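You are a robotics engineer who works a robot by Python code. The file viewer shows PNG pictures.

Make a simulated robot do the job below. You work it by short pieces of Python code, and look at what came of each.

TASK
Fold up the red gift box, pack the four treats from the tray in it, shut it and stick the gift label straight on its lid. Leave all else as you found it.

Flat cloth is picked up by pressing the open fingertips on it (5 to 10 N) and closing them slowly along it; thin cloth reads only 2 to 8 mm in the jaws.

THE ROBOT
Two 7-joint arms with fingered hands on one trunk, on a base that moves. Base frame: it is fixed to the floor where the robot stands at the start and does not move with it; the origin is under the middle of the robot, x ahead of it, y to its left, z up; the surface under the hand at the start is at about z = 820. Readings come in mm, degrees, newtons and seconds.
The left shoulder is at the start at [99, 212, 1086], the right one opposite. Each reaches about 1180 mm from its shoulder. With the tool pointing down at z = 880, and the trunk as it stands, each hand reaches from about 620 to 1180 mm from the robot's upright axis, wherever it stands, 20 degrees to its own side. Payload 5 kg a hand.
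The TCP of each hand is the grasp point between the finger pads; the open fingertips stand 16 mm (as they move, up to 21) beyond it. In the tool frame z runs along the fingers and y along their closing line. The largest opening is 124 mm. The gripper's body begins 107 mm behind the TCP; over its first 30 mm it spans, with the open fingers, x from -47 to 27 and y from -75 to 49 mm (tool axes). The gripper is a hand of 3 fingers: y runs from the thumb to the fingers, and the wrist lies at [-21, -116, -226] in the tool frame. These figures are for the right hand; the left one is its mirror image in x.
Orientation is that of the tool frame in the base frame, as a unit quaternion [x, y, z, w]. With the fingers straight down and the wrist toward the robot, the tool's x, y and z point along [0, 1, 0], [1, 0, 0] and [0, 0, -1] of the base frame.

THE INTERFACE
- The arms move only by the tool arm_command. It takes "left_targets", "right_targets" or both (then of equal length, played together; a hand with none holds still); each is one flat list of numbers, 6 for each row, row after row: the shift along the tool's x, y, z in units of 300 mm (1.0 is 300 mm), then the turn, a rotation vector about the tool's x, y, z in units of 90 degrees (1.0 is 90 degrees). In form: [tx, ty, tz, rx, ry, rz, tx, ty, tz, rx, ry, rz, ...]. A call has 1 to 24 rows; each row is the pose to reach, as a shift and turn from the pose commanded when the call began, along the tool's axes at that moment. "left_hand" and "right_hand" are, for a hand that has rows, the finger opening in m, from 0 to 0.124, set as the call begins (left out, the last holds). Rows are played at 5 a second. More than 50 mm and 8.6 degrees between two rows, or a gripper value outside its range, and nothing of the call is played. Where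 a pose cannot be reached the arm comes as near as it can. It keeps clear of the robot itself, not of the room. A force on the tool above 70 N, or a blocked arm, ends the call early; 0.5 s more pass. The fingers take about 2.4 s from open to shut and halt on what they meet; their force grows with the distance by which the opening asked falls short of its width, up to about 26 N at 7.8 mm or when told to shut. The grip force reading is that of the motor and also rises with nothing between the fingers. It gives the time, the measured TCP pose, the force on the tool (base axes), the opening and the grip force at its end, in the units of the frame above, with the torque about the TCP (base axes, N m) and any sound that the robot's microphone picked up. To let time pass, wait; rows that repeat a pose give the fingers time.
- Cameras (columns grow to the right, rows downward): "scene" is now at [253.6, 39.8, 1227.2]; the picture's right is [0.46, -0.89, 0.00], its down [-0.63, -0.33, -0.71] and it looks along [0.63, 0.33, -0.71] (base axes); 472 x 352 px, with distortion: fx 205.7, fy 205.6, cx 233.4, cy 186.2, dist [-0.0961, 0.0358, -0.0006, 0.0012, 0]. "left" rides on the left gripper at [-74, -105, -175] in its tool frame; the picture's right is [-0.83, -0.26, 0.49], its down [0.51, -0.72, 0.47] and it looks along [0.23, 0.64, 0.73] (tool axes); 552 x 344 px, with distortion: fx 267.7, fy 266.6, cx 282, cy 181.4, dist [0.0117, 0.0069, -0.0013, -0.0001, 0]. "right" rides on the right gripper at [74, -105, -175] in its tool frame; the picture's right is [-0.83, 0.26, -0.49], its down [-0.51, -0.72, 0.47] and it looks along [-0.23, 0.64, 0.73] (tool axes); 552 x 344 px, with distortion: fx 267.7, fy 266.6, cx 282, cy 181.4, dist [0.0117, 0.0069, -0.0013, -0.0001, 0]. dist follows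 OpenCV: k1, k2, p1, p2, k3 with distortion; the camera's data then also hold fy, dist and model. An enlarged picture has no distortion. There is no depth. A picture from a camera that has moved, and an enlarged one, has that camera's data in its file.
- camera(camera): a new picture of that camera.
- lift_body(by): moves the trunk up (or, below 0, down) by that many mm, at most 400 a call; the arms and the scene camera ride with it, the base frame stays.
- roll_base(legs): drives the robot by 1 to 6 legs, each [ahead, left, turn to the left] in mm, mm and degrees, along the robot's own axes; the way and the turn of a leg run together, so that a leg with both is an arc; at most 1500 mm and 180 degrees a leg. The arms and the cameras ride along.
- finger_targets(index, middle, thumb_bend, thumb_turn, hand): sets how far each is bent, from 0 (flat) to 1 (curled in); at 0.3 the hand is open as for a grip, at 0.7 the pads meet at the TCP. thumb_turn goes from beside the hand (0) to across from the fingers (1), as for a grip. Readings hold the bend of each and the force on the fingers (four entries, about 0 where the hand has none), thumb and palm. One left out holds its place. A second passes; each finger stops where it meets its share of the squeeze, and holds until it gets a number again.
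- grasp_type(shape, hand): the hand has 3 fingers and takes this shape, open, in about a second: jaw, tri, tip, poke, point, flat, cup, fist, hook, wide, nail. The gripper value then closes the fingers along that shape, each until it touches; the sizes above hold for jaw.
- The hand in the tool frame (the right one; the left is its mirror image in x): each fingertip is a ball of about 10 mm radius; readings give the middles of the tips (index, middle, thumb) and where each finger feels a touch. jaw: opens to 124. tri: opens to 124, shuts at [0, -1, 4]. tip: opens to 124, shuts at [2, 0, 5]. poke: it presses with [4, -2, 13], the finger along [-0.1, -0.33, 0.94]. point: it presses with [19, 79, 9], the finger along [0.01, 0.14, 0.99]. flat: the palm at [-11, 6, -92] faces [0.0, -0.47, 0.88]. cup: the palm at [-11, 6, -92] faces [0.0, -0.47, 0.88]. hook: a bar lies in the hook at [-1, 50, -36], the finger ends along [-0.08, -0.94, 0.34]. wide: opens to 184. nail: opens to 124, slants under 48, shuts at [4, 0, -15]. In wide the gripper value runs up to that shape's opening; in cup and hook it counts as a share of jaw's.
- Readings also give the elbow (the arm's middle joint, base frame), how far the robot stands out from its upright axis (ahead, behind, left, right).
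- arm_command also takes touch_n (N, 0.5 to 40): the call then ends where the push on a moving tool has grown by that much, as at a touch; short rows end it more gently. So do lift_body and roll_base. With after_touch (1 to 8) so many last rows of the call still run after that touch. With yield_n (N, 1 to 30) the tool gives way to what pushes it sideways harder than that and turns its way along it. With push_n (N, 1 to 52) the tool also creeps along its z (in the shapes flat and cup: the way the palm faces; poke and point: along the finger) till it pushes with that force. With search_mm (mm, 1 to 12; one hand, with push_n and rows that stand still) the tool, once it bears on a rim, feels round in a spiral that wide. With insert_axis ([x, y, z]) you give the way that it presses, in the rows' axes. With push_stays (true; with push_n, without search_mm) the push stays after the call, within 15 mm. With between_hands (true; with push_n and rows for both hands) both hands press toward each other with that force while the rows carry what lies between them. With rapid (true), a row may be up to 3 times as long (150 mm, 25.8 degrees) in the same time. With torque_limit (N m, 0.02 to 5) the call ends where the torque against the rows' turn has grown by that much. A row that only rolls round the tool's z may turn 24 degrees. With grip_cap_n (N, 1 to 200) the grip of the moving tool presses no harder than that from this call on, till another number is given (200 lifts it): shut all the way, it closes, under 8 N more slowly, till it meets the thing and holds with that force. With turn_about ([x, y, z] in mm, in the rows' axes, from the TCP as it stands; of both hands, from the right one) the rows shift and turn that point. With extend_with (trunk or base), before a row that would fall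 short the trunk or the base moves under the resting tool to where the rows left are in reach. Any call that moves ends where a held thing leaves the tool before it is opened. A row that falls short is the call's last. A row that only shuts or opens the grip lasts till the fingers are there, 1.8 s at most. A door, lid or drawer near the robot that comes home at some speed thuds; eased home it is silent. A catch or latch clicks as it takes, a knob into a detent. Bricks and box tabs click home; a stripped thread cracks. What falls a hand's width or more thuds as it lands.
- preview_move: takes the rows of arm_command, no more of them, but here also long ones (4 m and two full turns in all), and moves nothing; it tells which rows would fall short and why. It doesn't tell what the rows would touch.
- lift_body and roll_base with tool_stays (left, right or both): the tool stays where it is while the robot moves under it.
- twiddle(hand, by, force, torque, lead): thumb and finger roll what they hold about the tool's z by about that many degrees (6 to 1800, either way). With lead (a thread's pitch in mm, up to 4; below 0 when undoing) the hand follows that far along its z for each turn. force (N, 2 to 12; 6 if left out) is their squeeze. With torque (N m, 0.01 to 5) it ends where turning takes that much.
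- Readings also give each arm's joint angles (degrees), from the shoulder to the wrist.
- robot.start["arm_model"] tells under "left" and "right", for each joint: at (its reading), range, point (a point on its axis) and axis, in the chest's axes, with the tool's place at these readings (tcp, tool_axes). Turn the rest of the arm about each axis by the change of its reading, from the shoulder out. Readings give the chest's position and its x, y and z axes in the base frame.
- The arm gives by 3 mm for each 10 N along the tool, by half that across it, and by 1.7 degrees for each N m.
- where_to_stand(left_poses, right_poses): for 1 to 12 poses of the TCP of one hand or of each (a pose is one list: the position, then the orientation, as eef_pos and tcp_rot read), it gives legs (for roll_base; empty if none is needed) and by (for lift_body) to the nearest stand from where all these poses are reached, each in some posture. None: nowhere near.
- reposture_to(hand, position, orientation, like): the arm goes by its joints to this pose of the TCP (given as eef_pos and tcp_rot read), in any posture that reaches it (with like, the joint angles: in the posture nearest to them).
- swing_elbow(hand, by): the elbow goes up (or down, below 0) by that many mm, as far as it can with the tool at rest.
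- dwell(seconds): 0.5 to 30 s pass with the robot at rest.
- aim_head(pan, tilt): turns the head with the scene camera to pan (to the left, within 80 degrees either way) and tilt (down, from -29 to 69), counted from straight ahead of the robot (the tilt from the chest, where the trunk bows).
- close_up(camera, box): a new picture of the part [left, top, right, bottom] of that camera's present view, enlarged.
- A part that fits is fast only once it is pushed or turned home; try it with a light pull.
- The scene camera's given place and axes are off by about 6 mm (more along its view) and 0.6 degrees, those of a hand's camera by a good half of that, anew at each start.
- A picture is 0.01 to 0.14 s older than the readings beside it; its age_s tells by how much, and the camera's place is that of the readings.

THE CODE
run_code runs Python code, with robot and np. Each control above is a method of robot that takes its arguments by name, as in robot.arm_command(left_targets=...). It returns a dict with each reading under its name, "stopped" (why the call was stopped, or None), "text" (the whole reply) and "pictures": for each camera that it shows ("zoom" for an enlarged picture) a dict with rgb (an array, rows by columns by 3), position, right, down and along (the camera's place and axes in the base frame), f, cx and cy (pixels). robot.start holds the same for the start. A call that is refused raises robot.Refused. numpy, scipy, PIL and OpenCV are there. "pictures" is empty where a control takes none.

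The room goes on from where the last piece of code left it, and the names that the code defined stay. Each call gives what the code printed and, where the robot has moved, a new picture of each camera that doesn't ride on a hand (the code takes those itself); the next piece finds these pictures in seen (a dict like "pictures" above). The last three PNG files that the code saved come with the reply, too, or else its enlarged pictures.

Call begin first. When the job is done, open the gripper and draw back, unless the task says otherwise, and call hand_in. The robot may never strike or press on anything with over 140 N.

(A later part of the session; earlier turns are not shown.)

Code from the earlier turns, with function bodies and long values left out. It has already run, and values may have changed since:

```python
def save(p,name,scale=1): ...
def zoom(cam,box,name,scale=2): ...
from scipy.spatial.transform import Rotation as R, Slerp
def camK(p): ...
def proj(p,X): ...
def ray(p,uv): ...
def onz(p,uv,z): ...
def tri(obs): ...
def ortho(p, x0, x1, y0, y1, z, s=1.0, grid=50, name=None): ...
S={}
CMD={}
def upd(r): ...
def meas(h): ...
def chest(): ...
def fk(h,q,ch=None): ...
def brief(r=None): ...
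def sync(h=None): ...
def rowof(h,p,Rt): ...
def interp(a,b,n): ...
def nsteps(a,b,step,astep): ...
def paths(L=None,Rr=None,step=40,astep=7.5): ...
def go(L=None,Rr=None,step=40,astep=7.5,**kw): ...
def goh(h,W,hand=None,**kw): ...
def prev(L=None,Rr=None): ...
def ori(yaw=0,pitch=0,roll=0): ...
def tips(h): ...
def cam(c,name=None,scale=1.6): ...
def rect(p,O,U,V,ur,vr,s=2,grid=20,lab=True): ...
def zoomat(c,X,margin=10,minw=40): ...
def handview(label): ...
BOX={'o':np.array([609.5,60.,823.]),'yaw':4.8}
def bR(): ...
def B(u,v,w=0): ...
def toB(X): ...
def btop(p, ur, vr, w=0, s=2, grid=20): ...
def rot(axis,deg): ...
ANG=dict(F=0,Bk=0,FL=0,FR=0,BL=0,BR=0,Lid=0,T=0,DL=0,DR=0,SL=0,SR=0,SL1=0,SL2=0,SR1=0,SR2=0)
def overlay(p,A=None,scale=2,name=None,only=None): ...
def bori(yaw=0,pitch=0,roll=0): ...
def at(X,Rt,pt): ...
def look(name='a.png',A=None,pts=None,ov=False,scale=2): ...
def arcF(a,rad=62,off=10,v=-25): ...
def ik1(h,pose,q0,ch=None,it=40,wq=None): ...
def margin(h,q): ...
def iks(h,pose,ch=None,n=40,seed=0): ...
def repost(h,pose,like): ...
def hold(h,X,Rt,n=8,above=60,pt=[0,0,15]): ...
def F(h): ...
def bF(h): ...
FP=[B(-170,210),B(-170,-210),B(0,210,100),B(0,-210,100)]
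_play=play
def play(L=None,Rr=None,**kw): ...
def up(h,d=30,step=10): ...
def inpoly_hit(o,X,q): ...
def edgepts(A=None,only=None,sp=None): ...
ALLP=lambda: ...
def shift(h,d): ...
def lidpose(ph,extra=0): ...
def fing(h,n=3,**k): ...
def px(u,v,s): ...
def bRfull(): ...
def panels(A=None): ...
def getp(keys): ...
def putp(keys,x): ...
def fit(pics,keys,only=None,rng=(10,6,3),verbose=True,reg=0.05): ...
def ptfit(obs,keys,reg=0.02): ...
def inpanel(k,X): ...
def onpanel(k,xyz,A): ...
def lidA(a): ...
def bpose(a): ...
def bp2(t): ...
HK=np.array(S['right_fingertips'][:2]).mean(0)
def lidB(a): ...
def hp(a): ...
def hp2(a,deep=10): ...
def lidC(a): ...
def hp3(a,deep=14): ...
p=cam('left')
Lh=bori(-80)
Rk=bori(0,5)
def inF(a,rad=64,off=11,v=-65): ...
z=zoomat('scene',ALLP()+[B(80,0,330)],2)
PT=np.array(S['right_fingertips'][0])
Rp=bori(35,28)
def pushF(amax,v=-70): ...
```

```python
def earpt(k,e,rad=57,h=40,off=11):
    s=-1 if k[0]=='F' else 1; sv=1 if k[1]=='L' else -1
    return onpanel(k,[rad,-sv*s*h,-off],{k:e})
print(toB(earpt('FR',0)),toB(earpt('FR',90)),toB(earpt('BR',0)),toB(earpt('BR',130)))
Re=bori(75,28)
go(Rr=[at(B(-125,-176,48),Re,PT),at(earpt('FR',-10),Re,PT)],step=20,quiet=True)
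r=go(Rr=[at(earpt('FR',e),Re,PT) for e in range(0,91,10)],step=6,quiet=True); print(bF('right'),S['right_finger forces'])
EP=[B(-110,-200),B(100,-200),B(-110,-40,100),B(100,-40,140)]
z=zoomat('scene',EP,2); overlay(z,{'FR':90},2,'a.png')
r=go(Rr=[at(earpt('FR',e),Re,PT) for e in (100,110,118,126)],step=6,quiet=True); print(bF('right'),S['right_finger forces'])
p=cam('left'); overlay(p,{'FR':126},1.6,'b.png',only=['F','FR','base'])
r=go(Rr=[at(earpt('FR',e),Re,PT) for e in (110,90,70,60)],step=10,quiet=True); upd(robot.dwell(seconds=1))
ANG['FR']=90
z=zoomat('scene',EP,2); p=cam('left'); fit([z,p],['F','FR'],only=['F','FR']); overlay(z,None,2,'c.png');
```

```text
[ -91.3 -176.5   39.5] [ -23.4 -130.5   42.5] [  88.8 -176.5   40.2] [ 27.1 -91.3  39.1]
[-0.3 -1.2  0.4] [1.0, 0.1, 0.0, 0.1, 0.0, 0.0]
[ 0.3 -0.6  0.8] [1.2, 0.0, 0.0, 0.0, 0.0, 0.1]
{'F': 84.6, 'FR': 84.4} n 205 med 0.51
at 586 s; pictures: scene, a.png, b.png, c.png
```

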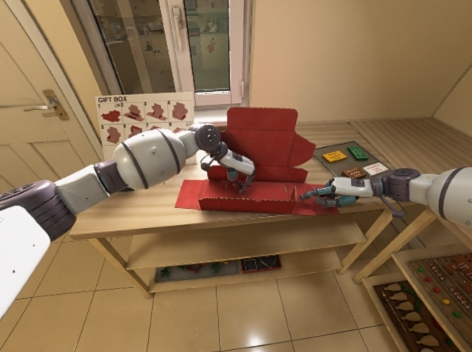

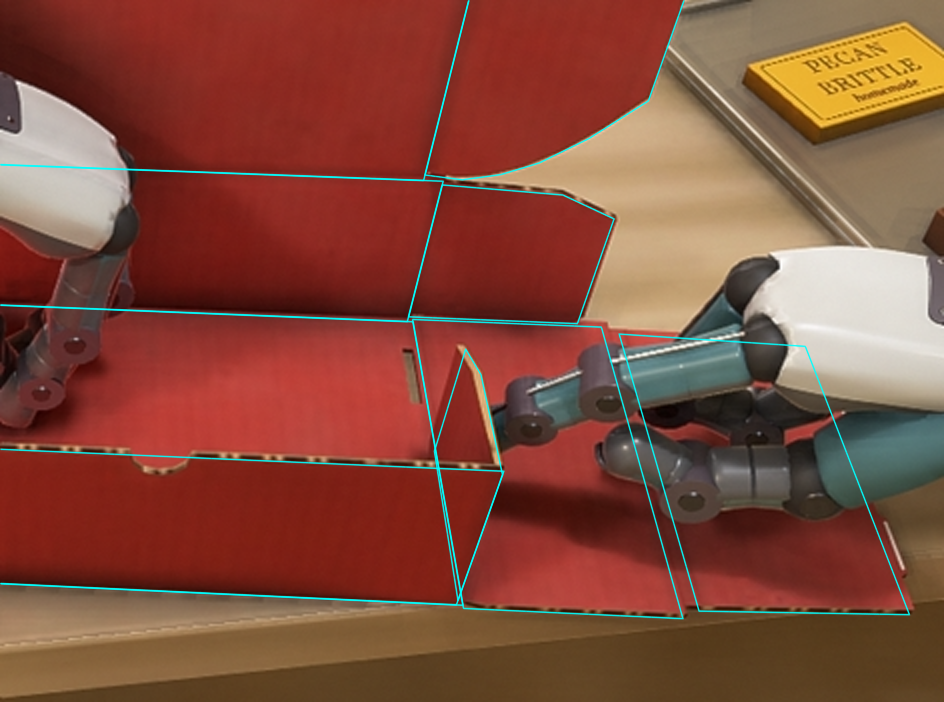

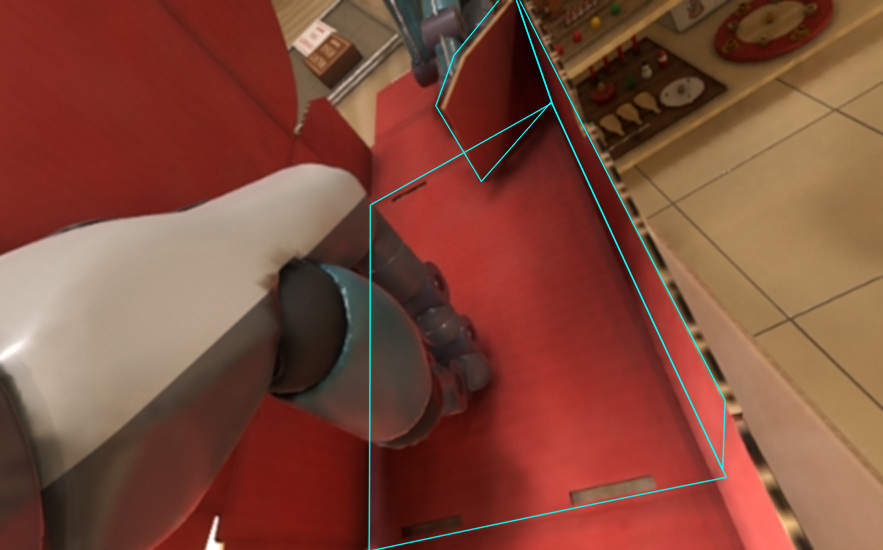

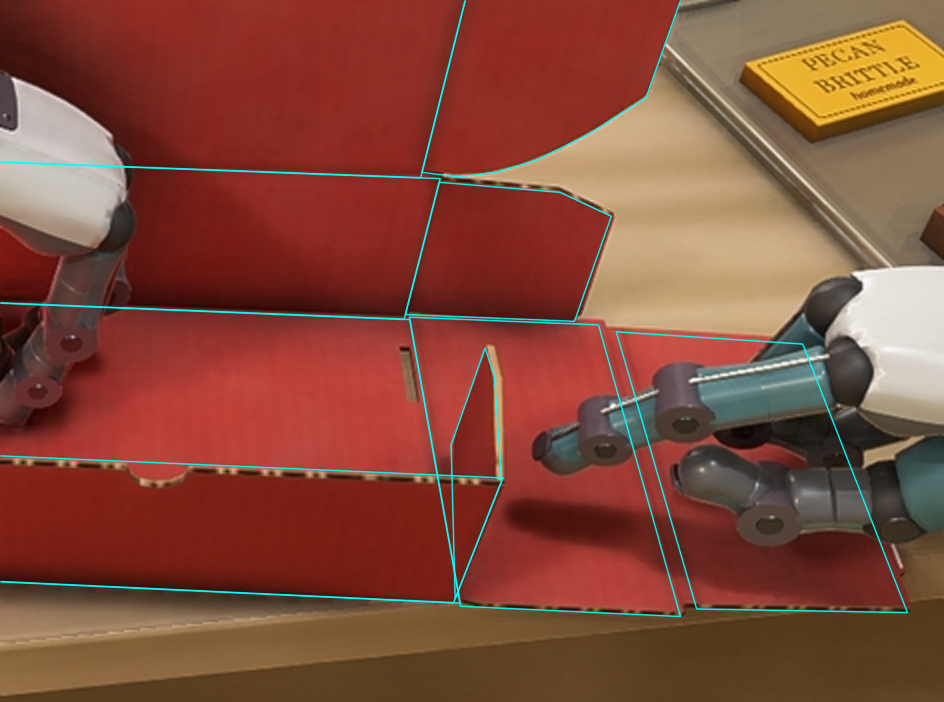

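```python
def earpt(k,e,rad=57,h=36,off=11,wall=None):
    s=-1 if k[0]=='F' else 1; sv=1 if k[1]=='L' else -1
    A={k:e}
    if wall is not None: A['F' if k[0]=='F' else 'Bk']=wall
    return onpanel(k,[rad,-sv*s*h,-off],A)
go(Rr=[at(earpt('FR',e,wall=w),Re,PT) for e,w in ((78,85),(90,86),(105,89),(120,92),(128,93),(134,93))],step=6,quiet=True); print(bF('right'),S['right_finger forces'])
go(Rr=[at(earpt('FR',e,wall=w),Re,PT) for e,w in ((120,92),(100,90),(85,87),(65,86))],step=10,quiet=True); upd(robot.dwell(seconds=1))
ANG['FR']=91
z=zoomat('scene',EP,2); p=cam('left'); fit([z,p],['F','FR'],only=['F','FR']); overlay(z,None,2,'a.png');
Re2=bori(100,28)
W=[at(B(0,-225,50),bori(85,28),PT),at(B(105,-225,42),Re2,PT),at(earpt('BR',-10),Re2,PT)]
prev(Rr=W+[at(earpt('BR',e),Re2,PT) for e in (45,90,135)])
print(W[1][0]+Re2.apply([-21,-116,-226]),W[1][0]+Re2.apply([74,-105,-175]),W[1][0]+Re2.apply([20,-45,-65]))
```

```text
[ 0.8 -0.  -0.2] [1.0, 0.2, 0.0, 0.1, 0.1, 0.0]
{'F': 82.5, 'FR': 91.7} n 202 med 0.52
right hand would fall short: row 2, 3 (row 2: the arm is stretched; short by 23.0 mm and 3.0 degrees; another posture of the arm reaches the last pose; with extend_with the robot looks for a place from which the rows are in reach)
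[ 808.3 -470.4  972.7] [ 708.4 -456.8  932.8] [ 739.9 -343.4  863.9]
at 593 s; pictures: scene, a.png
```

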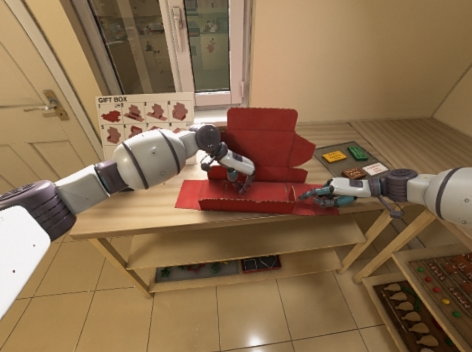

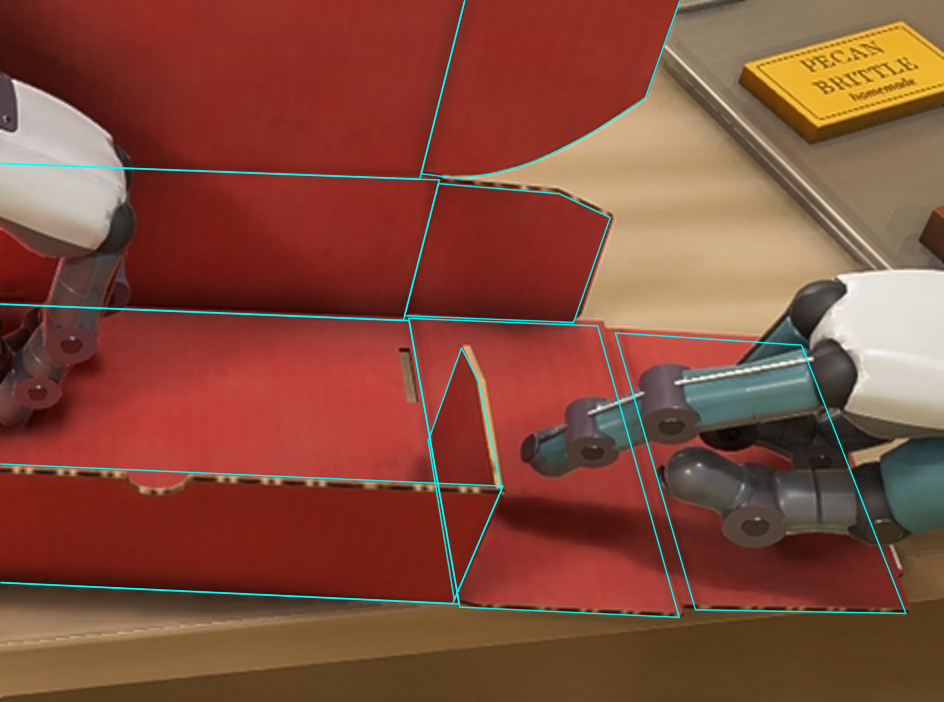

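```python
Re2=bori(86,20)
W=[at(B(0,-215,55),bori(80,24),PT),at(B(103,-212,46),Re2,PT),at(earpt('BR',-10,h=44),Re2,PT)]
t=prev(Rr=W+[at(earpt('BR',e),Re2,PT) for e in (45,90,135)])
print(W[1][0]+Re2.apply([20,-45,-65]))
if 'every row' in t:
    go(Rr=W,step=12,touch_n=4,quiet=True); print(toB(tips('right')[0]))
    r=go(Rr=[at(earpt('BR',e,h=44-8*min(e,40)/40),Re2,PT) for e in range(0,91,10)],step=6,quiet=True); print(bF('right'),S['right_finger forces'])
    z=zoomat('scene',EP,2); overlay(z,{'BR':90},2,'a.png')
    r=go(Rr=[at(earpt('BR',e),Re2,PT) for e in (100,110,120,127,133)],step=6,quiet=True); print(bF('right'),S['right_finger forces'])
    z=zoomat('scene',EP,2); overlay(z,{'BR':133},2,'b.png')
    r=go(Rr=[at(earpt('BR',e),Re2,PT) for e in (110,90,70,60)],step=10,quiet=True); upd(robot.dwell(seconds=1))
    ANG['BR']=90
    z=zoomat('scene',EP,2); p=cam('left'); fit([z],['F','FR','Bk','BR','Lid']); overlay(z,None,2,'c.png');
```

```text
every row is in reach
[ 703.8 -331.7  887.2]
[ 101.6 -174.6   43.6]
[ 0.9 -1.8 -0.7] [1.6, 0.1, 0.1, 0.0, 0.0, 0.0]
[-1.9 -3.3  1.3] [3.4, 0.8, 0.0, 0.1, 0.0, 0.0]
{'F': 77.5, 'FR': 99.5, 'Bk': 98.6, 'BR': 96.3, 'Lid': -5.0} n 101 med 0.66
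at 613 s; pictures: scene, a.png, b.png, c.png
```

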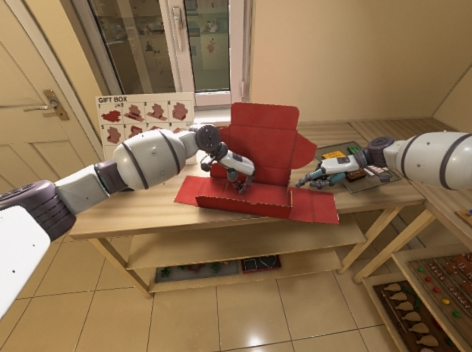

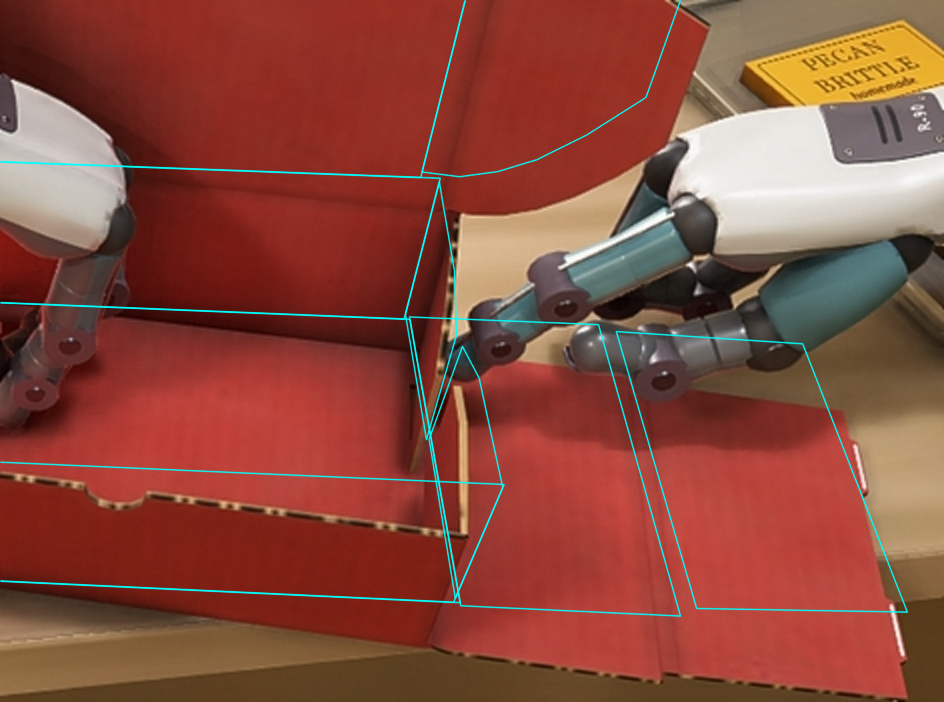

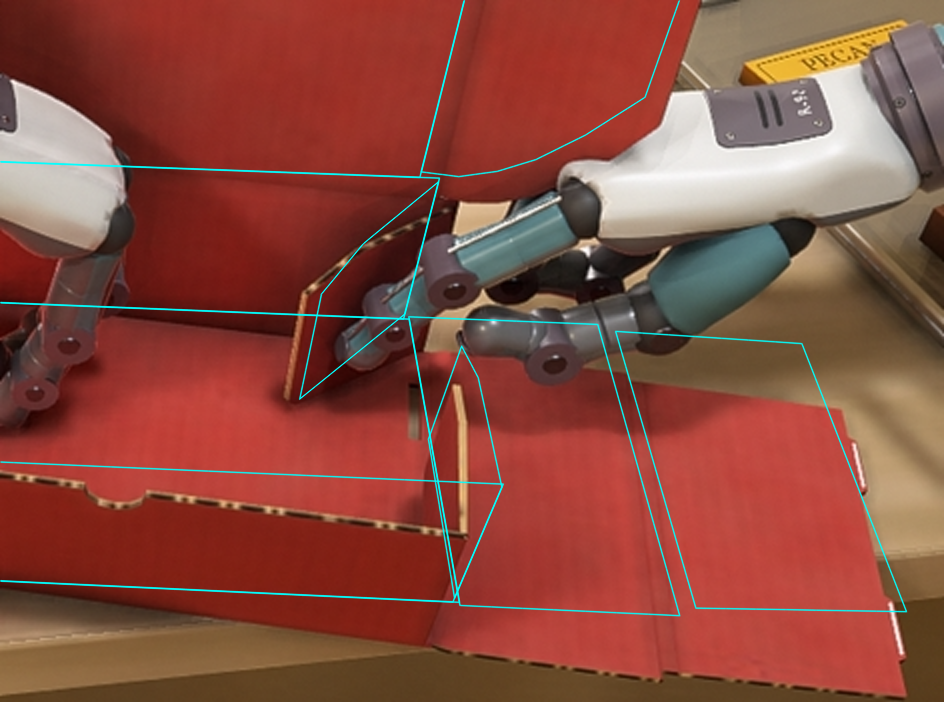

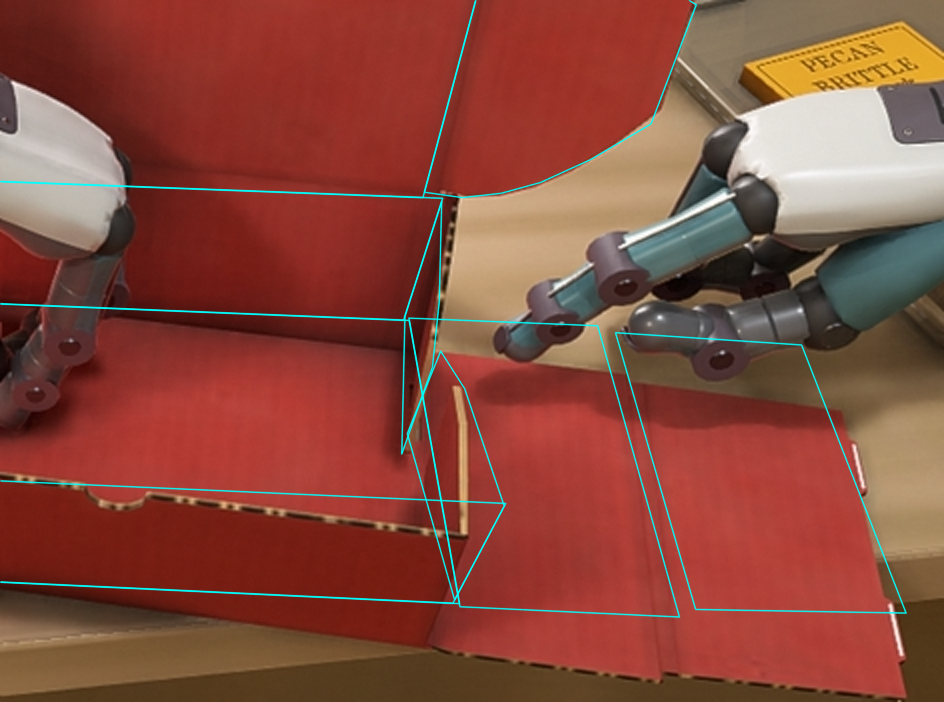

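```python
go(Rr=[at(B(40,-260,90),Re2,PT)],step=15,quiet=True)
piv=tips('left').mean(0); piv[2]=822
dR=R.from_euler('z',-7.5,degrees=True); BOX['o']=piv+dR.apply(BOX['o']-piv); BOX['yaw']-=7.5
ANG.update(F=82.5,FR=91,Bk=90,BR=98,Lid=0)
z=zoomat('scene',ALLP()+[B(80,0,330)],2); z2=zoomat('scene',EP,2); p=cam('left')
fit([z],['x','y','yaw'],rng=(12,8,4)); fit([z,z2],['x','y','yaw','F','FR','Bk','BR','Lid','DR','T'],rng=(8,5,3))
overlay(z,None,2,'a.png'); overlay(z2,None,2,'b.png'); overlay(p,None,1.6,'c.png');
```

```text
{'x': 592.4, 'y': 17.8, 'yaw': -4.5} n 685 med 0.53
{'x': 592.4, 'y': 17.9, 'yaw': -4.5, 'F': 80.5, 'FR': 91.0, 'Bk': 84.8, 'BR': 97.7, 'Lid': 0.2, 'DR': 22.6, 'T': 4.2} n 1085 med 0.48
at 616 s; pictures: scene, a.png, b.png, c.png
```

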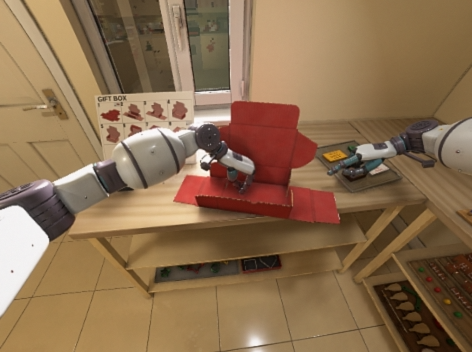

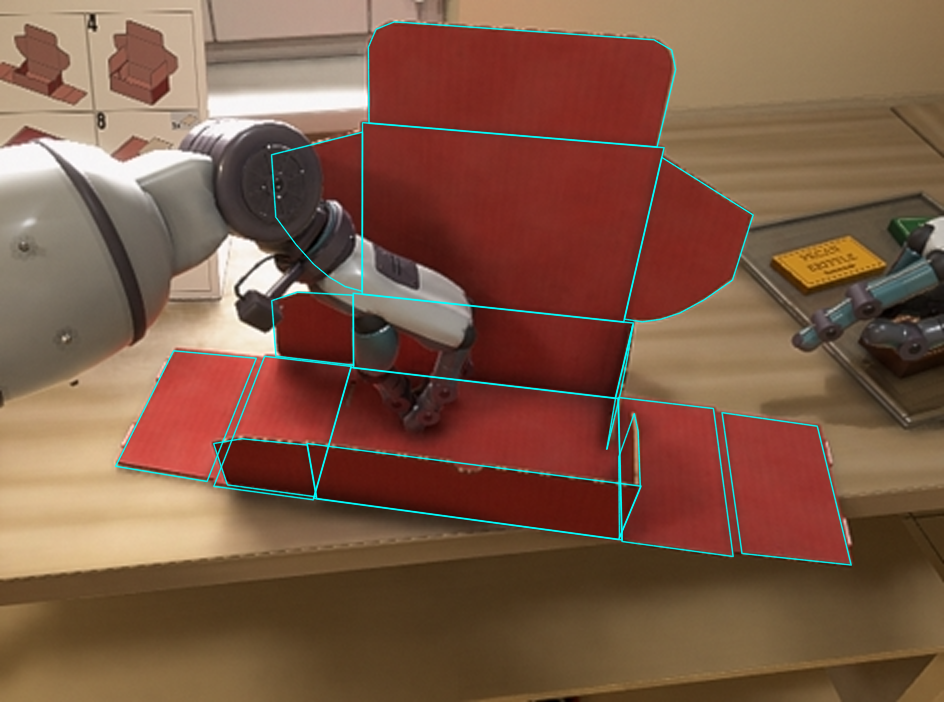

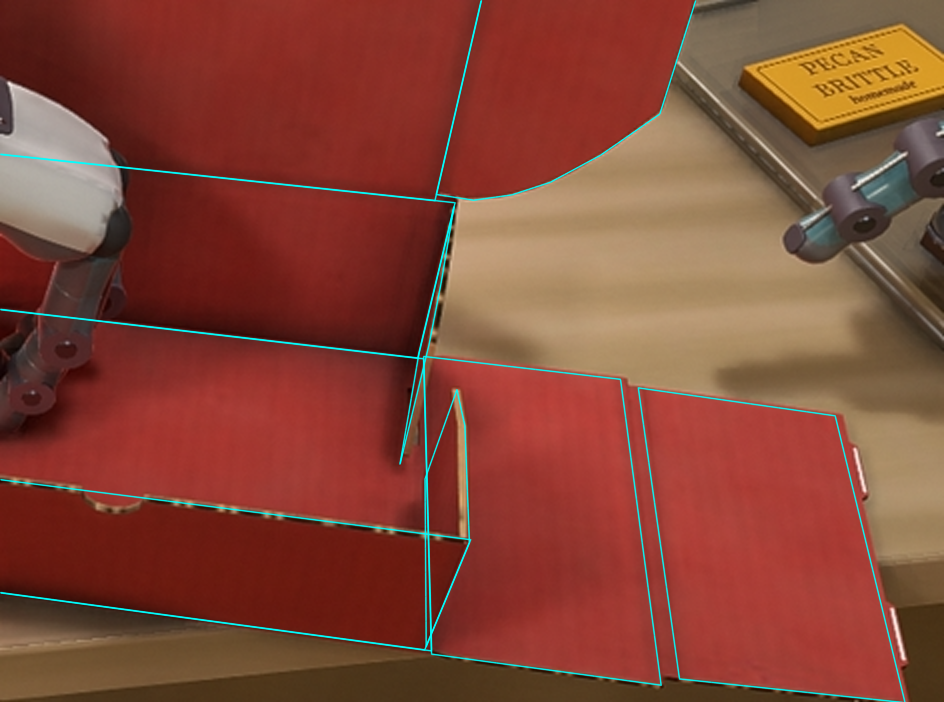

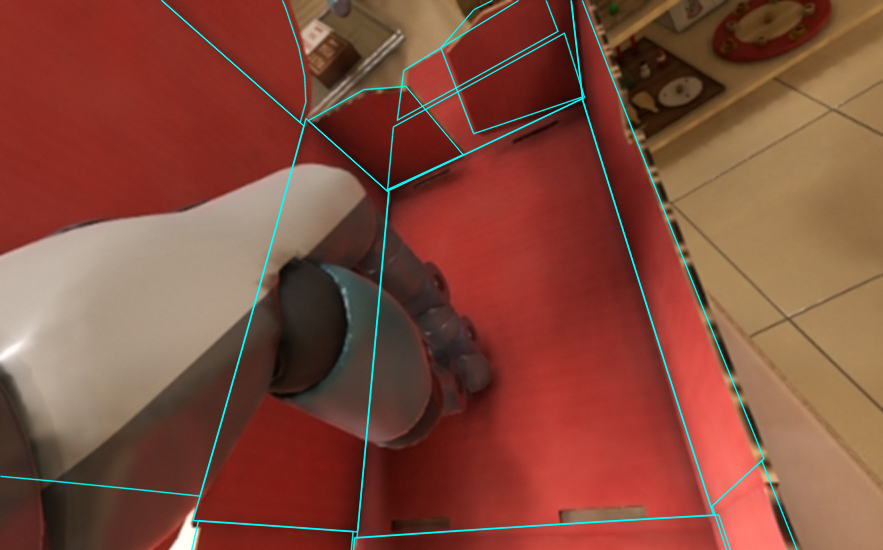

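```python
def flap_pose(k,ang,x=45,y=100,dz=0,A=None):
    a={k:ang}; a.update(A or {}); o,M=panels(a)[1][k]; e,t,n=M.T
    upv=t if k=='DR' else -t
    Rt=R.from_matrix(np.c_[np.cross(-n,-upv),-n,-upv])
    return (o+e*x+upv*(y+dz),Rt)
go(Rr=(B(0,-260,250),bori(30,5)),quiet=True)
upd(robot.grasp_type(shape='jaw',hand='right'))
W=[flap_pose('DR',22,dz=80),flap_pose('DR',22),flap_pose('DR',0),flap_pose('DR',-22)]
t=prev(Rr=W)
if 'every row' in t:
    go(Rr=[(B(20,-200,290),bori(-5,0)),W[0]],rh=0.045,step=25,quiet=True)
    play(Rr=[CMD['right']]*4,quiet=True)
    r=go(Rr=W[1],step=10,touch_n=3)
    p=cam('right'); overlay(p,None,1.6,'a.png')
    z=zoomat('scene',ALLP()+[B(80,0,330)],2); overlay(z,None,2,'b.png')
```

```text
right hand would fall short: row 1, 2, 3, 4 (row 1: joint 6, 7 at its end (1 is at the shoulder); short by 132.0 mm and 51.0 degrees; another posture of the arm reaches the last pose; with extend_with the robot looks for a place from which the rows are in reach)
at 622 s; pictures: scene
```

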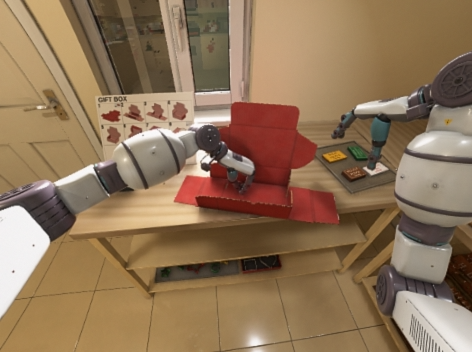

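```python
brief(); print(S['right_elbow'],CMD['right'][0])
for w in (CMD['right'],W[0],W[1],W[3]):
    print('--')
    for m,q,e in iks('right',w)[:5]: print(round(m),q.round(),e.round())
```

```text
l p=[615.5  74.3 837.6] F=[-2.6  1.3 17. ] w=0.0 ff=[0.1, 0.1, 0.0, 0.0, 0.0, 0.1] q=[93, 30, -75, 85, 90, -60, -37]
r p=[ 573.1 -240.8 1071.2] F=[-0.5 -0.3 -0.2] w=116.1 ff=[0.0, 0.1, 0.0, 0.1, 0.0, 0.0] q=[63, 22, 11, 118, -140, 114, 172]
[250.1, -334.5, 896.4] [ 571.9 -241.3 1072. ]
--
26 [ -1. 119.  20. 118.  86. -30.  32.] [ 127. -573. 1433.]
26 [ -3. 116.  24. 118.  85. -33.  32.] [ 126. -582. 1414.]
26 [ 67.  61. -20. 118.  66. -80.  17.] [ 163. -569. 1071.]
26 [ 65.  59. -16. 118.  65. -83.  16.] [ 168. -558. 1053.]
26 [ 71.  66. -27. 118.  69. -75.  20.] [ 155. -585. 1106.]
--
31 [ 139.   46. -109.  103. -109.   83.  -92.] [ 309. -465. 1358.]
26 [131.  48. -98. 103.  67. -89.  85.] [ 315. -472. 1313.]
18 [119.  48. -83. 103.  61. -97.  82.] [ 323. -472. 1254.]
12 [-54. 132.  88. 103.  64. -92.  84.] [ 318. -473. 1290.]
12 [ 110.   46.  -70.  103. -126.  103. -102.] [ 329. -462. 1201.]
--
28 [ 139.   45. -119.  105. -112.   76.  -86.] [ 316. -459. 1353.]
27 [121.  49. -94. 105.  59. -88.  88.] [ 318. -478. 1255.]
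27 [120.  49. -94. 105.  59. -88.  88.] [ 318. -478. 1253.]
16 [ 102.   47.  -70.  105. -131.   99. -100.] [ 317. -469. 1158.]
9 [-34. 138.  51. 105.  72. -70.  96.] [ 313. -439. 1397.]
--
41 [ 97.  51. -62.  98.  64. -74.  31.] [ 290. -495. 1140.]
35 [ 89.  48. -50.  98.  59. -80.  28.] [ 291. -478. 1096.]
28 [ 82.  42. -38.  98.  53. -87.  23.] [ 292. -448. 1046.]
24 [ 141.   50. -123.   98.   84.  -46.   41.] [ 291. -489. 1351.]
23 [ 77.  37. -29.  98.  48. -92.  19.] [ 293. -416. 1008.]
at 622 s; pictures: none, as the robot has not moved
```

```python
PK_R=(np.array([470,-340,1100.]),ori(35,5))
prev(Rr=PK_R)
go(Rr=PK_R,quiet=True); brief()
sol=[s for s in iks('right',PK_R) if s[1][5]<0 and s[1][4]>0 and s[1][0]>40 and s[1][1]<75]
for m,q,e in sol[:5]: print(round(m),q.round(),e.round())
repost('right',PK_R,[85,65,-45,125,75,-75,20])
t=prev(Rr=W)
```

```text
every row is in reach
l p=[615.5  74.3 837.6] F=[-4.8 -0.6 19. ] w=0.0 ff=[0.0, 0.0, 0.1, 0.0, 0.0, 0.0] q=[93, 30, -75, 85, 90, -60, -37]
r p=[ 471.1 -341.4 1098.9] F=[0.  0.2 0.8] w=117.7 ff=[0.0, 0.0, 0.0, 0.0, 0.0, 0.1] q=[53, 39, 23, 123, -112, 113, 171]
15 [  46.   52.   20.  123.   76. -100.   -4.] [ 107. -543.  976.]
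8 [  50.   45.   21.  123.   72. -107.   -6.] [ 138. -503.  944.]
2 [  53.   40.   23.  123.   69. -113.   -8.] [ 161. -472.  926.]
0 [  54.   38.   24.  123.   67. -115.   -9.] [ 171. -457.  920.]
l p=[618.   73.5 838.1] F=[ 2.8  1.  18. ] w=0.0 ff=[0.0, 0.0, 0.0, 0.0, 0.1, 0.0] q=[94, 30, -74, 86, 90, -60, -36]
r p=[ 469.3 -340.6 1100.2] F=[-0.7  0.4  0.5] w=117.8 ff=[0.0, 0.1, 0.1, 0.0, 0.0, 0.1] q=[75, 97, -40, 123, 99, -52, -2]
every row is in reach
at 634 s; pictures: scene
```

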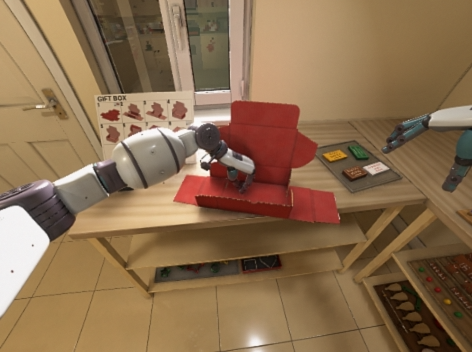

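```python
z=zoomat('scene',ALLP()+[B(80,0,330)],2); z2=zoomat('scene',EP,2)
fit([z,z2],['x','y','yaw','F','FR','Bk','BR','Lid','DR','T'],rng=(8,5,3))
W=[flap_pose('DR',22,dz=80),flap_pose('DR',22)]
go(Rr=[(B(10,-220,290),bori(0,0)),W[0]],rh=0.045,step=25)
play(Rr=[CMD['right']]*4,quiet=True)
r=go(Rr=W[1],step=10,touch_n=3)
p=cam('right'); overlay(p,None,1.6,'a.png')
z=zoomat('scene',ALLP()+[B(80,0,330)],2); overlay(z,None,2,'b.png');
```

```text
{'x': 592.7, 'y': 17.9, 'yaw': -4.6, 'F': 80.2, 'FR': 90.9, 'Bk': 84.9, 'BR': 97.8, 'Lid': 0.1, 'DR': 22.1, 'T': 3.6} n 1068 med 0.49
l p=[618.   73.5 838.1] F=[ 1.6  1.8 16.6] w=0.0 ff=[0.0, 0.1, 0.0, 0.0, 0.0, 0.0] q=[93, 30, -74, 85, 90, -59, -37]
r p=[ 666.3 -140.  1084.4] F=[-0.7  0.5 -0.2] w=44.4 ff=[0.0, 0.1, 0.1, 0.1, 0.0, 0.0] q=[102, 44, -59, 102, 49, -108, 74]
  > right joints allow a turn about the tool's z of: [120.0, -220.0]
l p=[617.9  73.5 838.2] F=[ 1.1 -0.6 16.2] w=0.0 ff=[0.0, 0.0, 0.0, 0.1, 0.0, 0.1] q=[93, 30, -74, 85, 90, -59, -37]
r p=[ 660.2 -142.  1004.5] F=[-0.3  0.7  0.8] w=44.4 ff=[0.1, 0.0, 0.1, 0.1, 0.0, 0.1] q=[96, 45, -61, 104, 45, -103, 76]
  > right joints allow a turn about the tool's z of: [110.0, -230.0]
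at 645 s; pictures: scene, a.png, b.png
```

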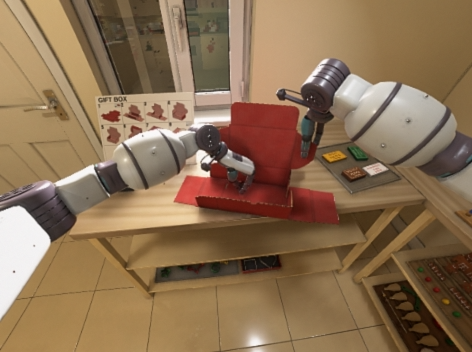

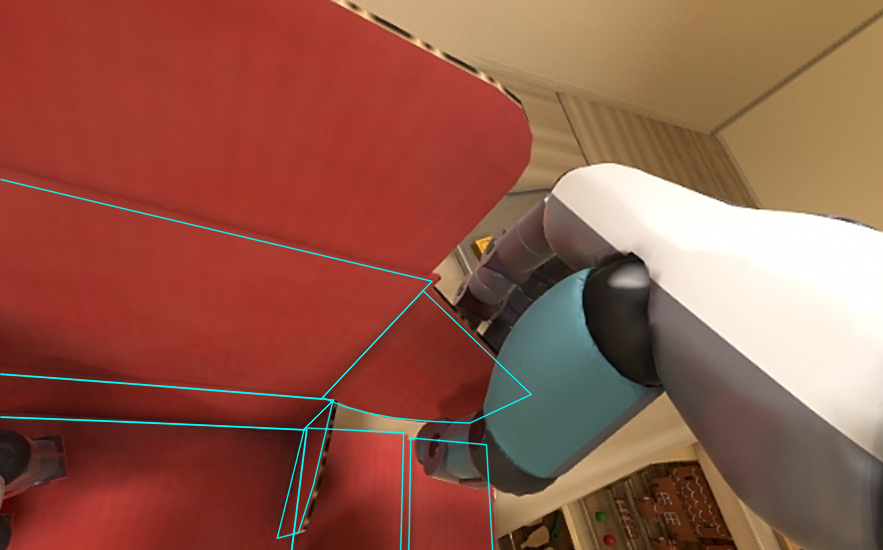

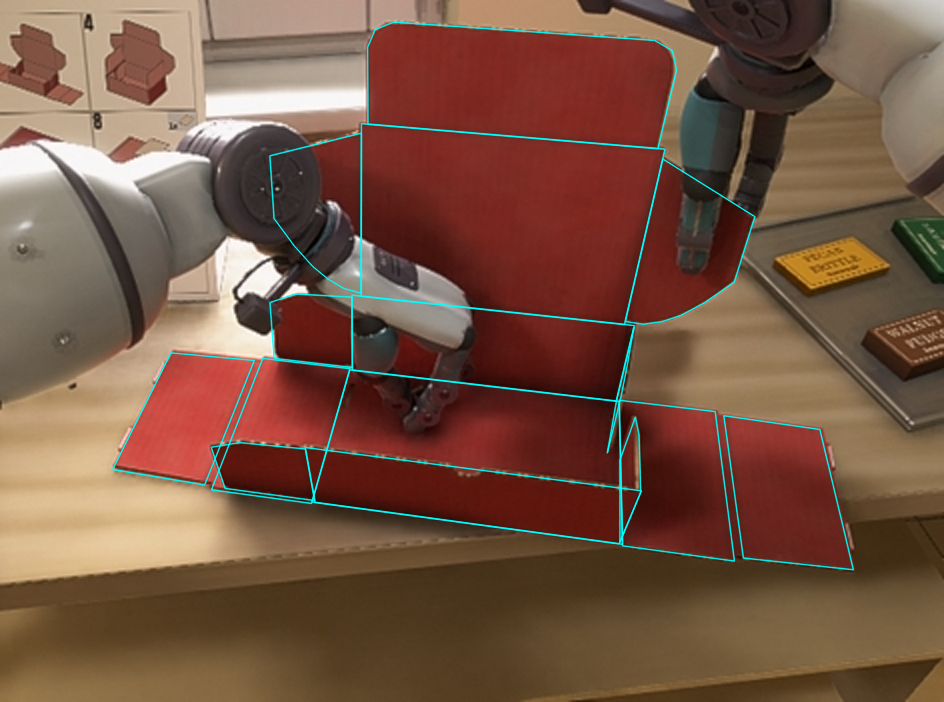

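```python
go(Rr=shift('right',[3,-1,0]),quiet=True)
r=play(Rr=[CMD['right']]*8,rh=0.0,grip_cap_n=22); print(toB(tips('right')))
def fp(a):
    p_,Rt=flap_pose('DR',a); return (p_+bR().apply([3,-1,0]),Rt)
r=go(Rr=[fp(a) for a in (10,0,-10,-20,-28)],step=5,astep=3); upd(robot.dwell(seconds=2)); print(S['right_wrist_torque'])
p=cam('left'); overlay(p,{'DR':-28},1.6,'a.png')
z=zoomat('scene',ALLP()+[B(80,0,330)],2); overlay(z,{'DR':-28},2,'b.png')
r=go(Rr=[fp(a) for a in (-15,-3)],step=5,astep=3,quiet=True)
play(Rr=[CMD['right']]*6,rh=0.04,grip_cap_n=200,quiet=True)
go(Rr=flap_pose('DR',-3,dz=75),step=15,quiet=True)
ANG['DR']=0
z=zoomat('scene',ALLP()+[B(80,0,330)],2); p=cam('left'); fit([z,p],['x','y','yaw','F','Bk','Lid','DR'],rng=(10,6,3)); overlay(z,None,2,'c.png');
```

```text
l p=[617.9  73.5 838.1] F=[ 2.   0.7 17.1] w=0.0 ff=[0.0, 0.1, 0.1, 0.1, 0.0, 0.0] q=[93, 30, -75, 85, 90, -59, -37]
r p=[ 663.  -143.1 1004.3] F=[ 0.3 -1.7  0. ] w=0.1 ff=[16.1, 6.9, 0.1, 0.0, 21.8, 0.0] q=[96, 45, -61, 104, 45, -103, 76]
  > right joints allow a turn about the tool's z of: [110.0, -230.0]
[[  91.4 -147.8  175.9]
 [  82.8 -172.5  178.6]
 [  72.9 -149.2  180.1]]
l p=[617.9  73.5 838.1] F=[ 1.   0.4 17.9] w=0.0 ff=[0.0, 0.0, 0.0, 0.0, 0.0, 0.1] q=[93, 30, -74, 85, 90, -60, -37]
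r p=[ 700.2 -144.4  999.9] F=[-0.7  0.8  0.2] w=0.1 ff=[16.6, 2.7, 0.1, 0.0, 19.2, 0.0] q=[95, 50, -58, 96, 66, -74, 23]
  > right joints allow a turn about the tool's z of: [170.0, -170.0]
[0.04, -0.04, -0.14]
{'x': 593.8, 'y': 17.2, 'yaw': -5.0, 'F': 80.8, 'Bk': 88.0, 'Lid': -3.6, 'DR': -5.9} n 974 med 0.53
at 663 s; pictures: scene, a.png, b.png, c.png
```

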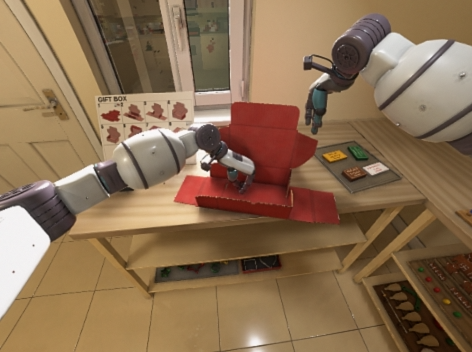

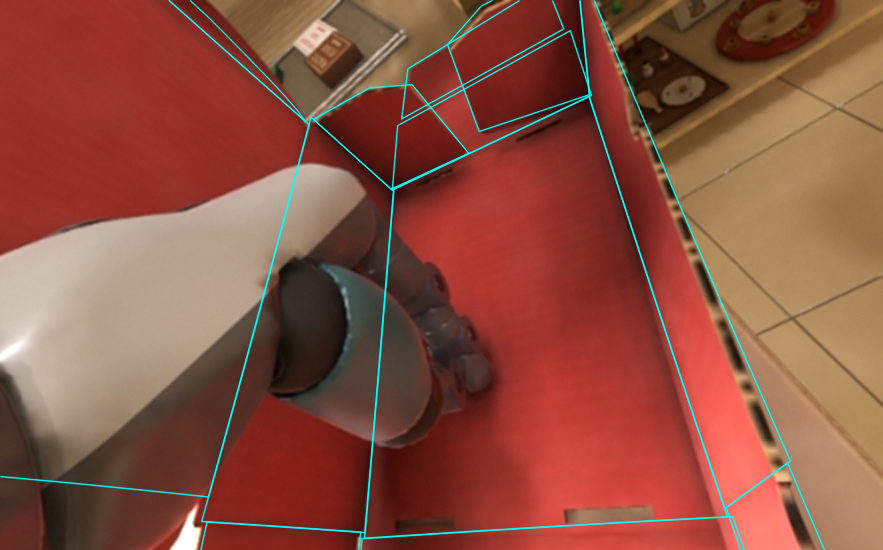

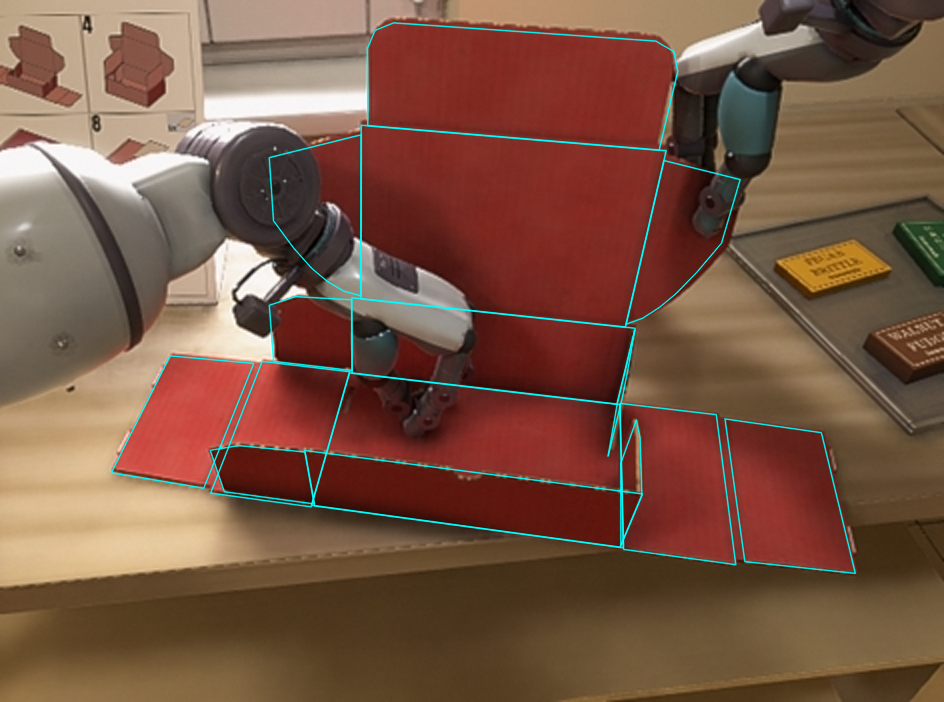

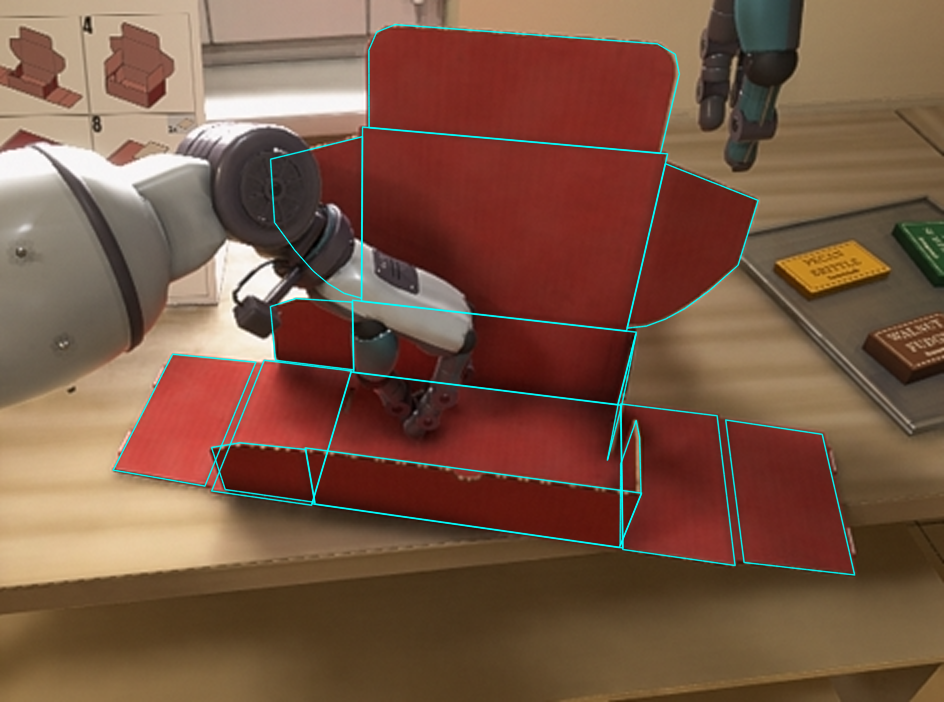

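```python
def hookshape(h):
    upd(robot.grasp_type(shape='nail',hand=h))
    play(**({'L':[CMD[h]]*12,'lh':0.03} if h=='left' else {'Rr':[CMD[h]]*12,'rh':0.03}),quiet=True)
    fing(h,n=5,index=0.0,middle=0.0); return np.array(S[h+'_fingertips'][2])
go(Rr=[(B(40,-240,265),bori(20,5)),(B(-50,-290,200),bori(85,20))],step=25,quiet=True)
TH=hookshape('right')
Rs=bori(88,24)
def tabedge(y): return 435+(325-y)*110/600
print(B(-52,-278),tabedge(B(-52,-278)[1]))
W=[at(B(-54,-322,60),Rs,TH),at(B(-54,-320,-16),Rs,TH),at(B(-54,-279,-16),Rs,TH)]
prev(Rr=W)
r=go(Rr=W[:2],step=12,touch_n=3,quiet=True)
r=go(Rr=W[2],step=6,touch_n=3); print(toB(tips('right')))
p=cam('right'); overlay(p,None,1.6,'a.png')
z=zoomat('scene',ALLP()+[B(80,0,330)],2); overlay(z,None,2,'b.png');
```

```text
[[15.6, 118.0, -29.8], [-15.6, 130.0, -22.9], [2.6, -26.1, -17.1]] [0.0, 0.0, 0.5, 1.0] [0.1, 0.0, 0.0, 0.0, 0.1, 0.1]
[ 517.6 -255.1  822. ] 541.3535414191291
every row is in reach
l p=[617.5  73.3 838.1] F=[ 2.5  0.8 17.7] w=0.0 ff=[0.0, 0.0, 0.0, 0.0, 0.0, 0.0] q=[93, 30, -74, 85, 90, -59, -37]
r p=[ 522.2 -224.6  799.7] F=[-0.2  0.  -0.3] w=131.2 ff=[0.0, 0.1, 0.0, 0.0, 0.0, 0.0] q=[61, 67, -51, 94, 133, -54, -85]
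  > right joints allow a turn about the tool's z of: [40.0, -120.0]
[[ -61.4 -151.    53.1]
 [ -30.3 -138.5   52.6]
 [ -54.  -277.9  -17.3]]
at 689 s; pictures: scene, a.png, b.png
```

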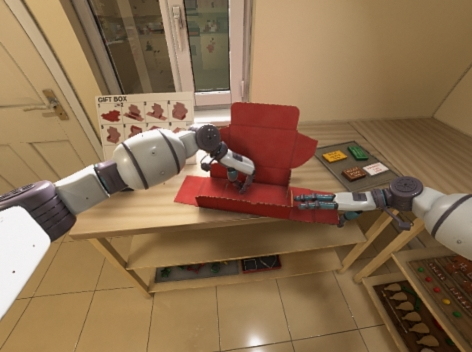

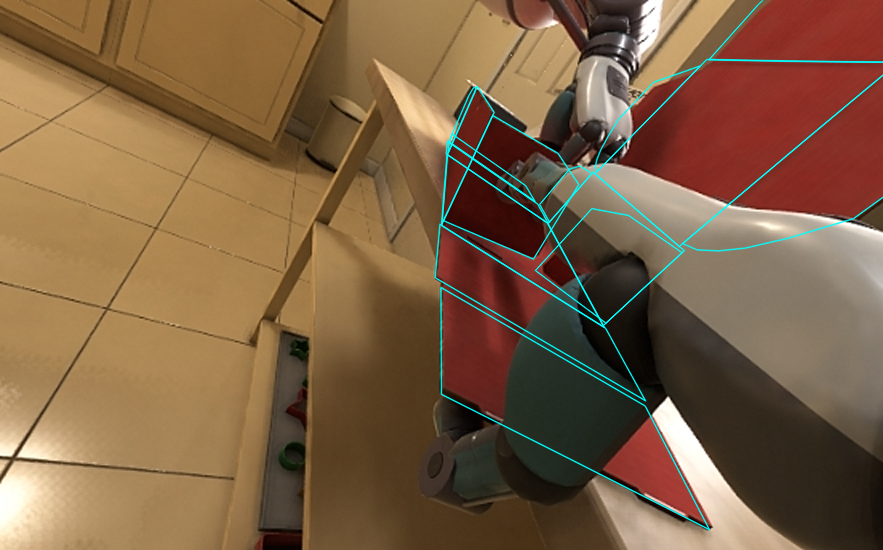

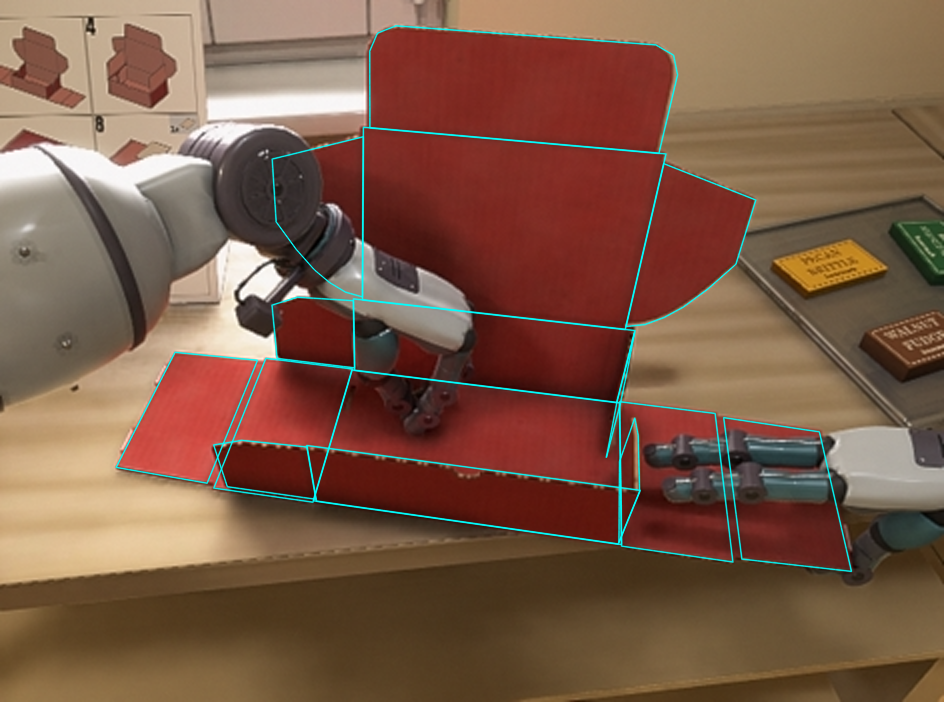

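```python
def sideA(sd,a,rel=None):
    e=min(max(a,0),35)/35; rel=22*e if rel is None else rel
    return {'S'+sd:a,'S'+sd+'1':rel/2,'S'+sd+'2':rel/2}
def sp(a,rel=None,x=None,u=-50,pit=None):
    A=sideA('R',a,rel); x=65-min(a,60)/60*8 if x is None else x
    pit=32-max(0,min(a-30,60))*0.3 if pit is None else pit
    return at(onpanel('SR2',[x,u,-13],A),bori(88,pit),TH)
go(Rr=at(B(-53,-278,-14),bori(88,32),TH),quiet=True)
for a in(4,10,18,28,40,52):
    r=_play(None,interp(CMD['right'],sp(a),5),quiet=True)
    print(a,toB(tips('right')[2]),bF('right'),S['right_finger forces'],bF('left'))
    if r['stopped'] or S['right_finger forces'][4]<0.2: break
ANG.update(sideA('R',a))
SP=lambda s:[B(-100,s*270),B(100,s*270),B(-100,s*10,120),B(100,s*10,190)]
z=zoomat('scene',SP(-1),2); overlay(z,None,2,'a.png')
p=cam('left'); overlay(p,None,1.6,'b.png')
p=cam('right'); overlay(p,None,1.6,'c.png');
```

```text
4 [ -50.7 -274.8    0.3] [-0.3 -1.3 -1.1] [0.0, 0.0, 0.0, 0.1, 0.3, 0.0] [ 1.3 -1.1 17.4]
10 [ -49.5 -272.7   19. ] [-0.7 -0.2 -0.4] [0.0, 0.1, 0.0, 0.0, 0.5, 0.0] [ 1.2  0.1 17.9]
18 [ -48.6 -265.5   47.4] [ 0.9  0.3 -0.4] [0.1, 0.1, 0.1, 0.0, 1.0, 0.1] [ 1.3  0.3 17.8]
28 [ -50.  -251.7   77.3] [ 0.8  0.1 -0.3] [0.0, 0.0, 0.1, 0.0, 1.1, 0.0] [ 2.  -0.1 16.7]
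40 [ -50.1 -227.2  104.6] [-0.2 -0.1 -1.2] [0.1, 0.1, 0.1, 0.1, 1.0, 0.0] [ 1.5  0.6 17.7]
52 [ -49.3 -204.2  121.9] [-0.3 -0.6 -0.7] [0.0, 0.0, 0.0, 0.0, 0.8, 0.0] [ 1.8  1.6 17.5]
at 699 s; pictures: scene, a.png, b.png, c.png
```

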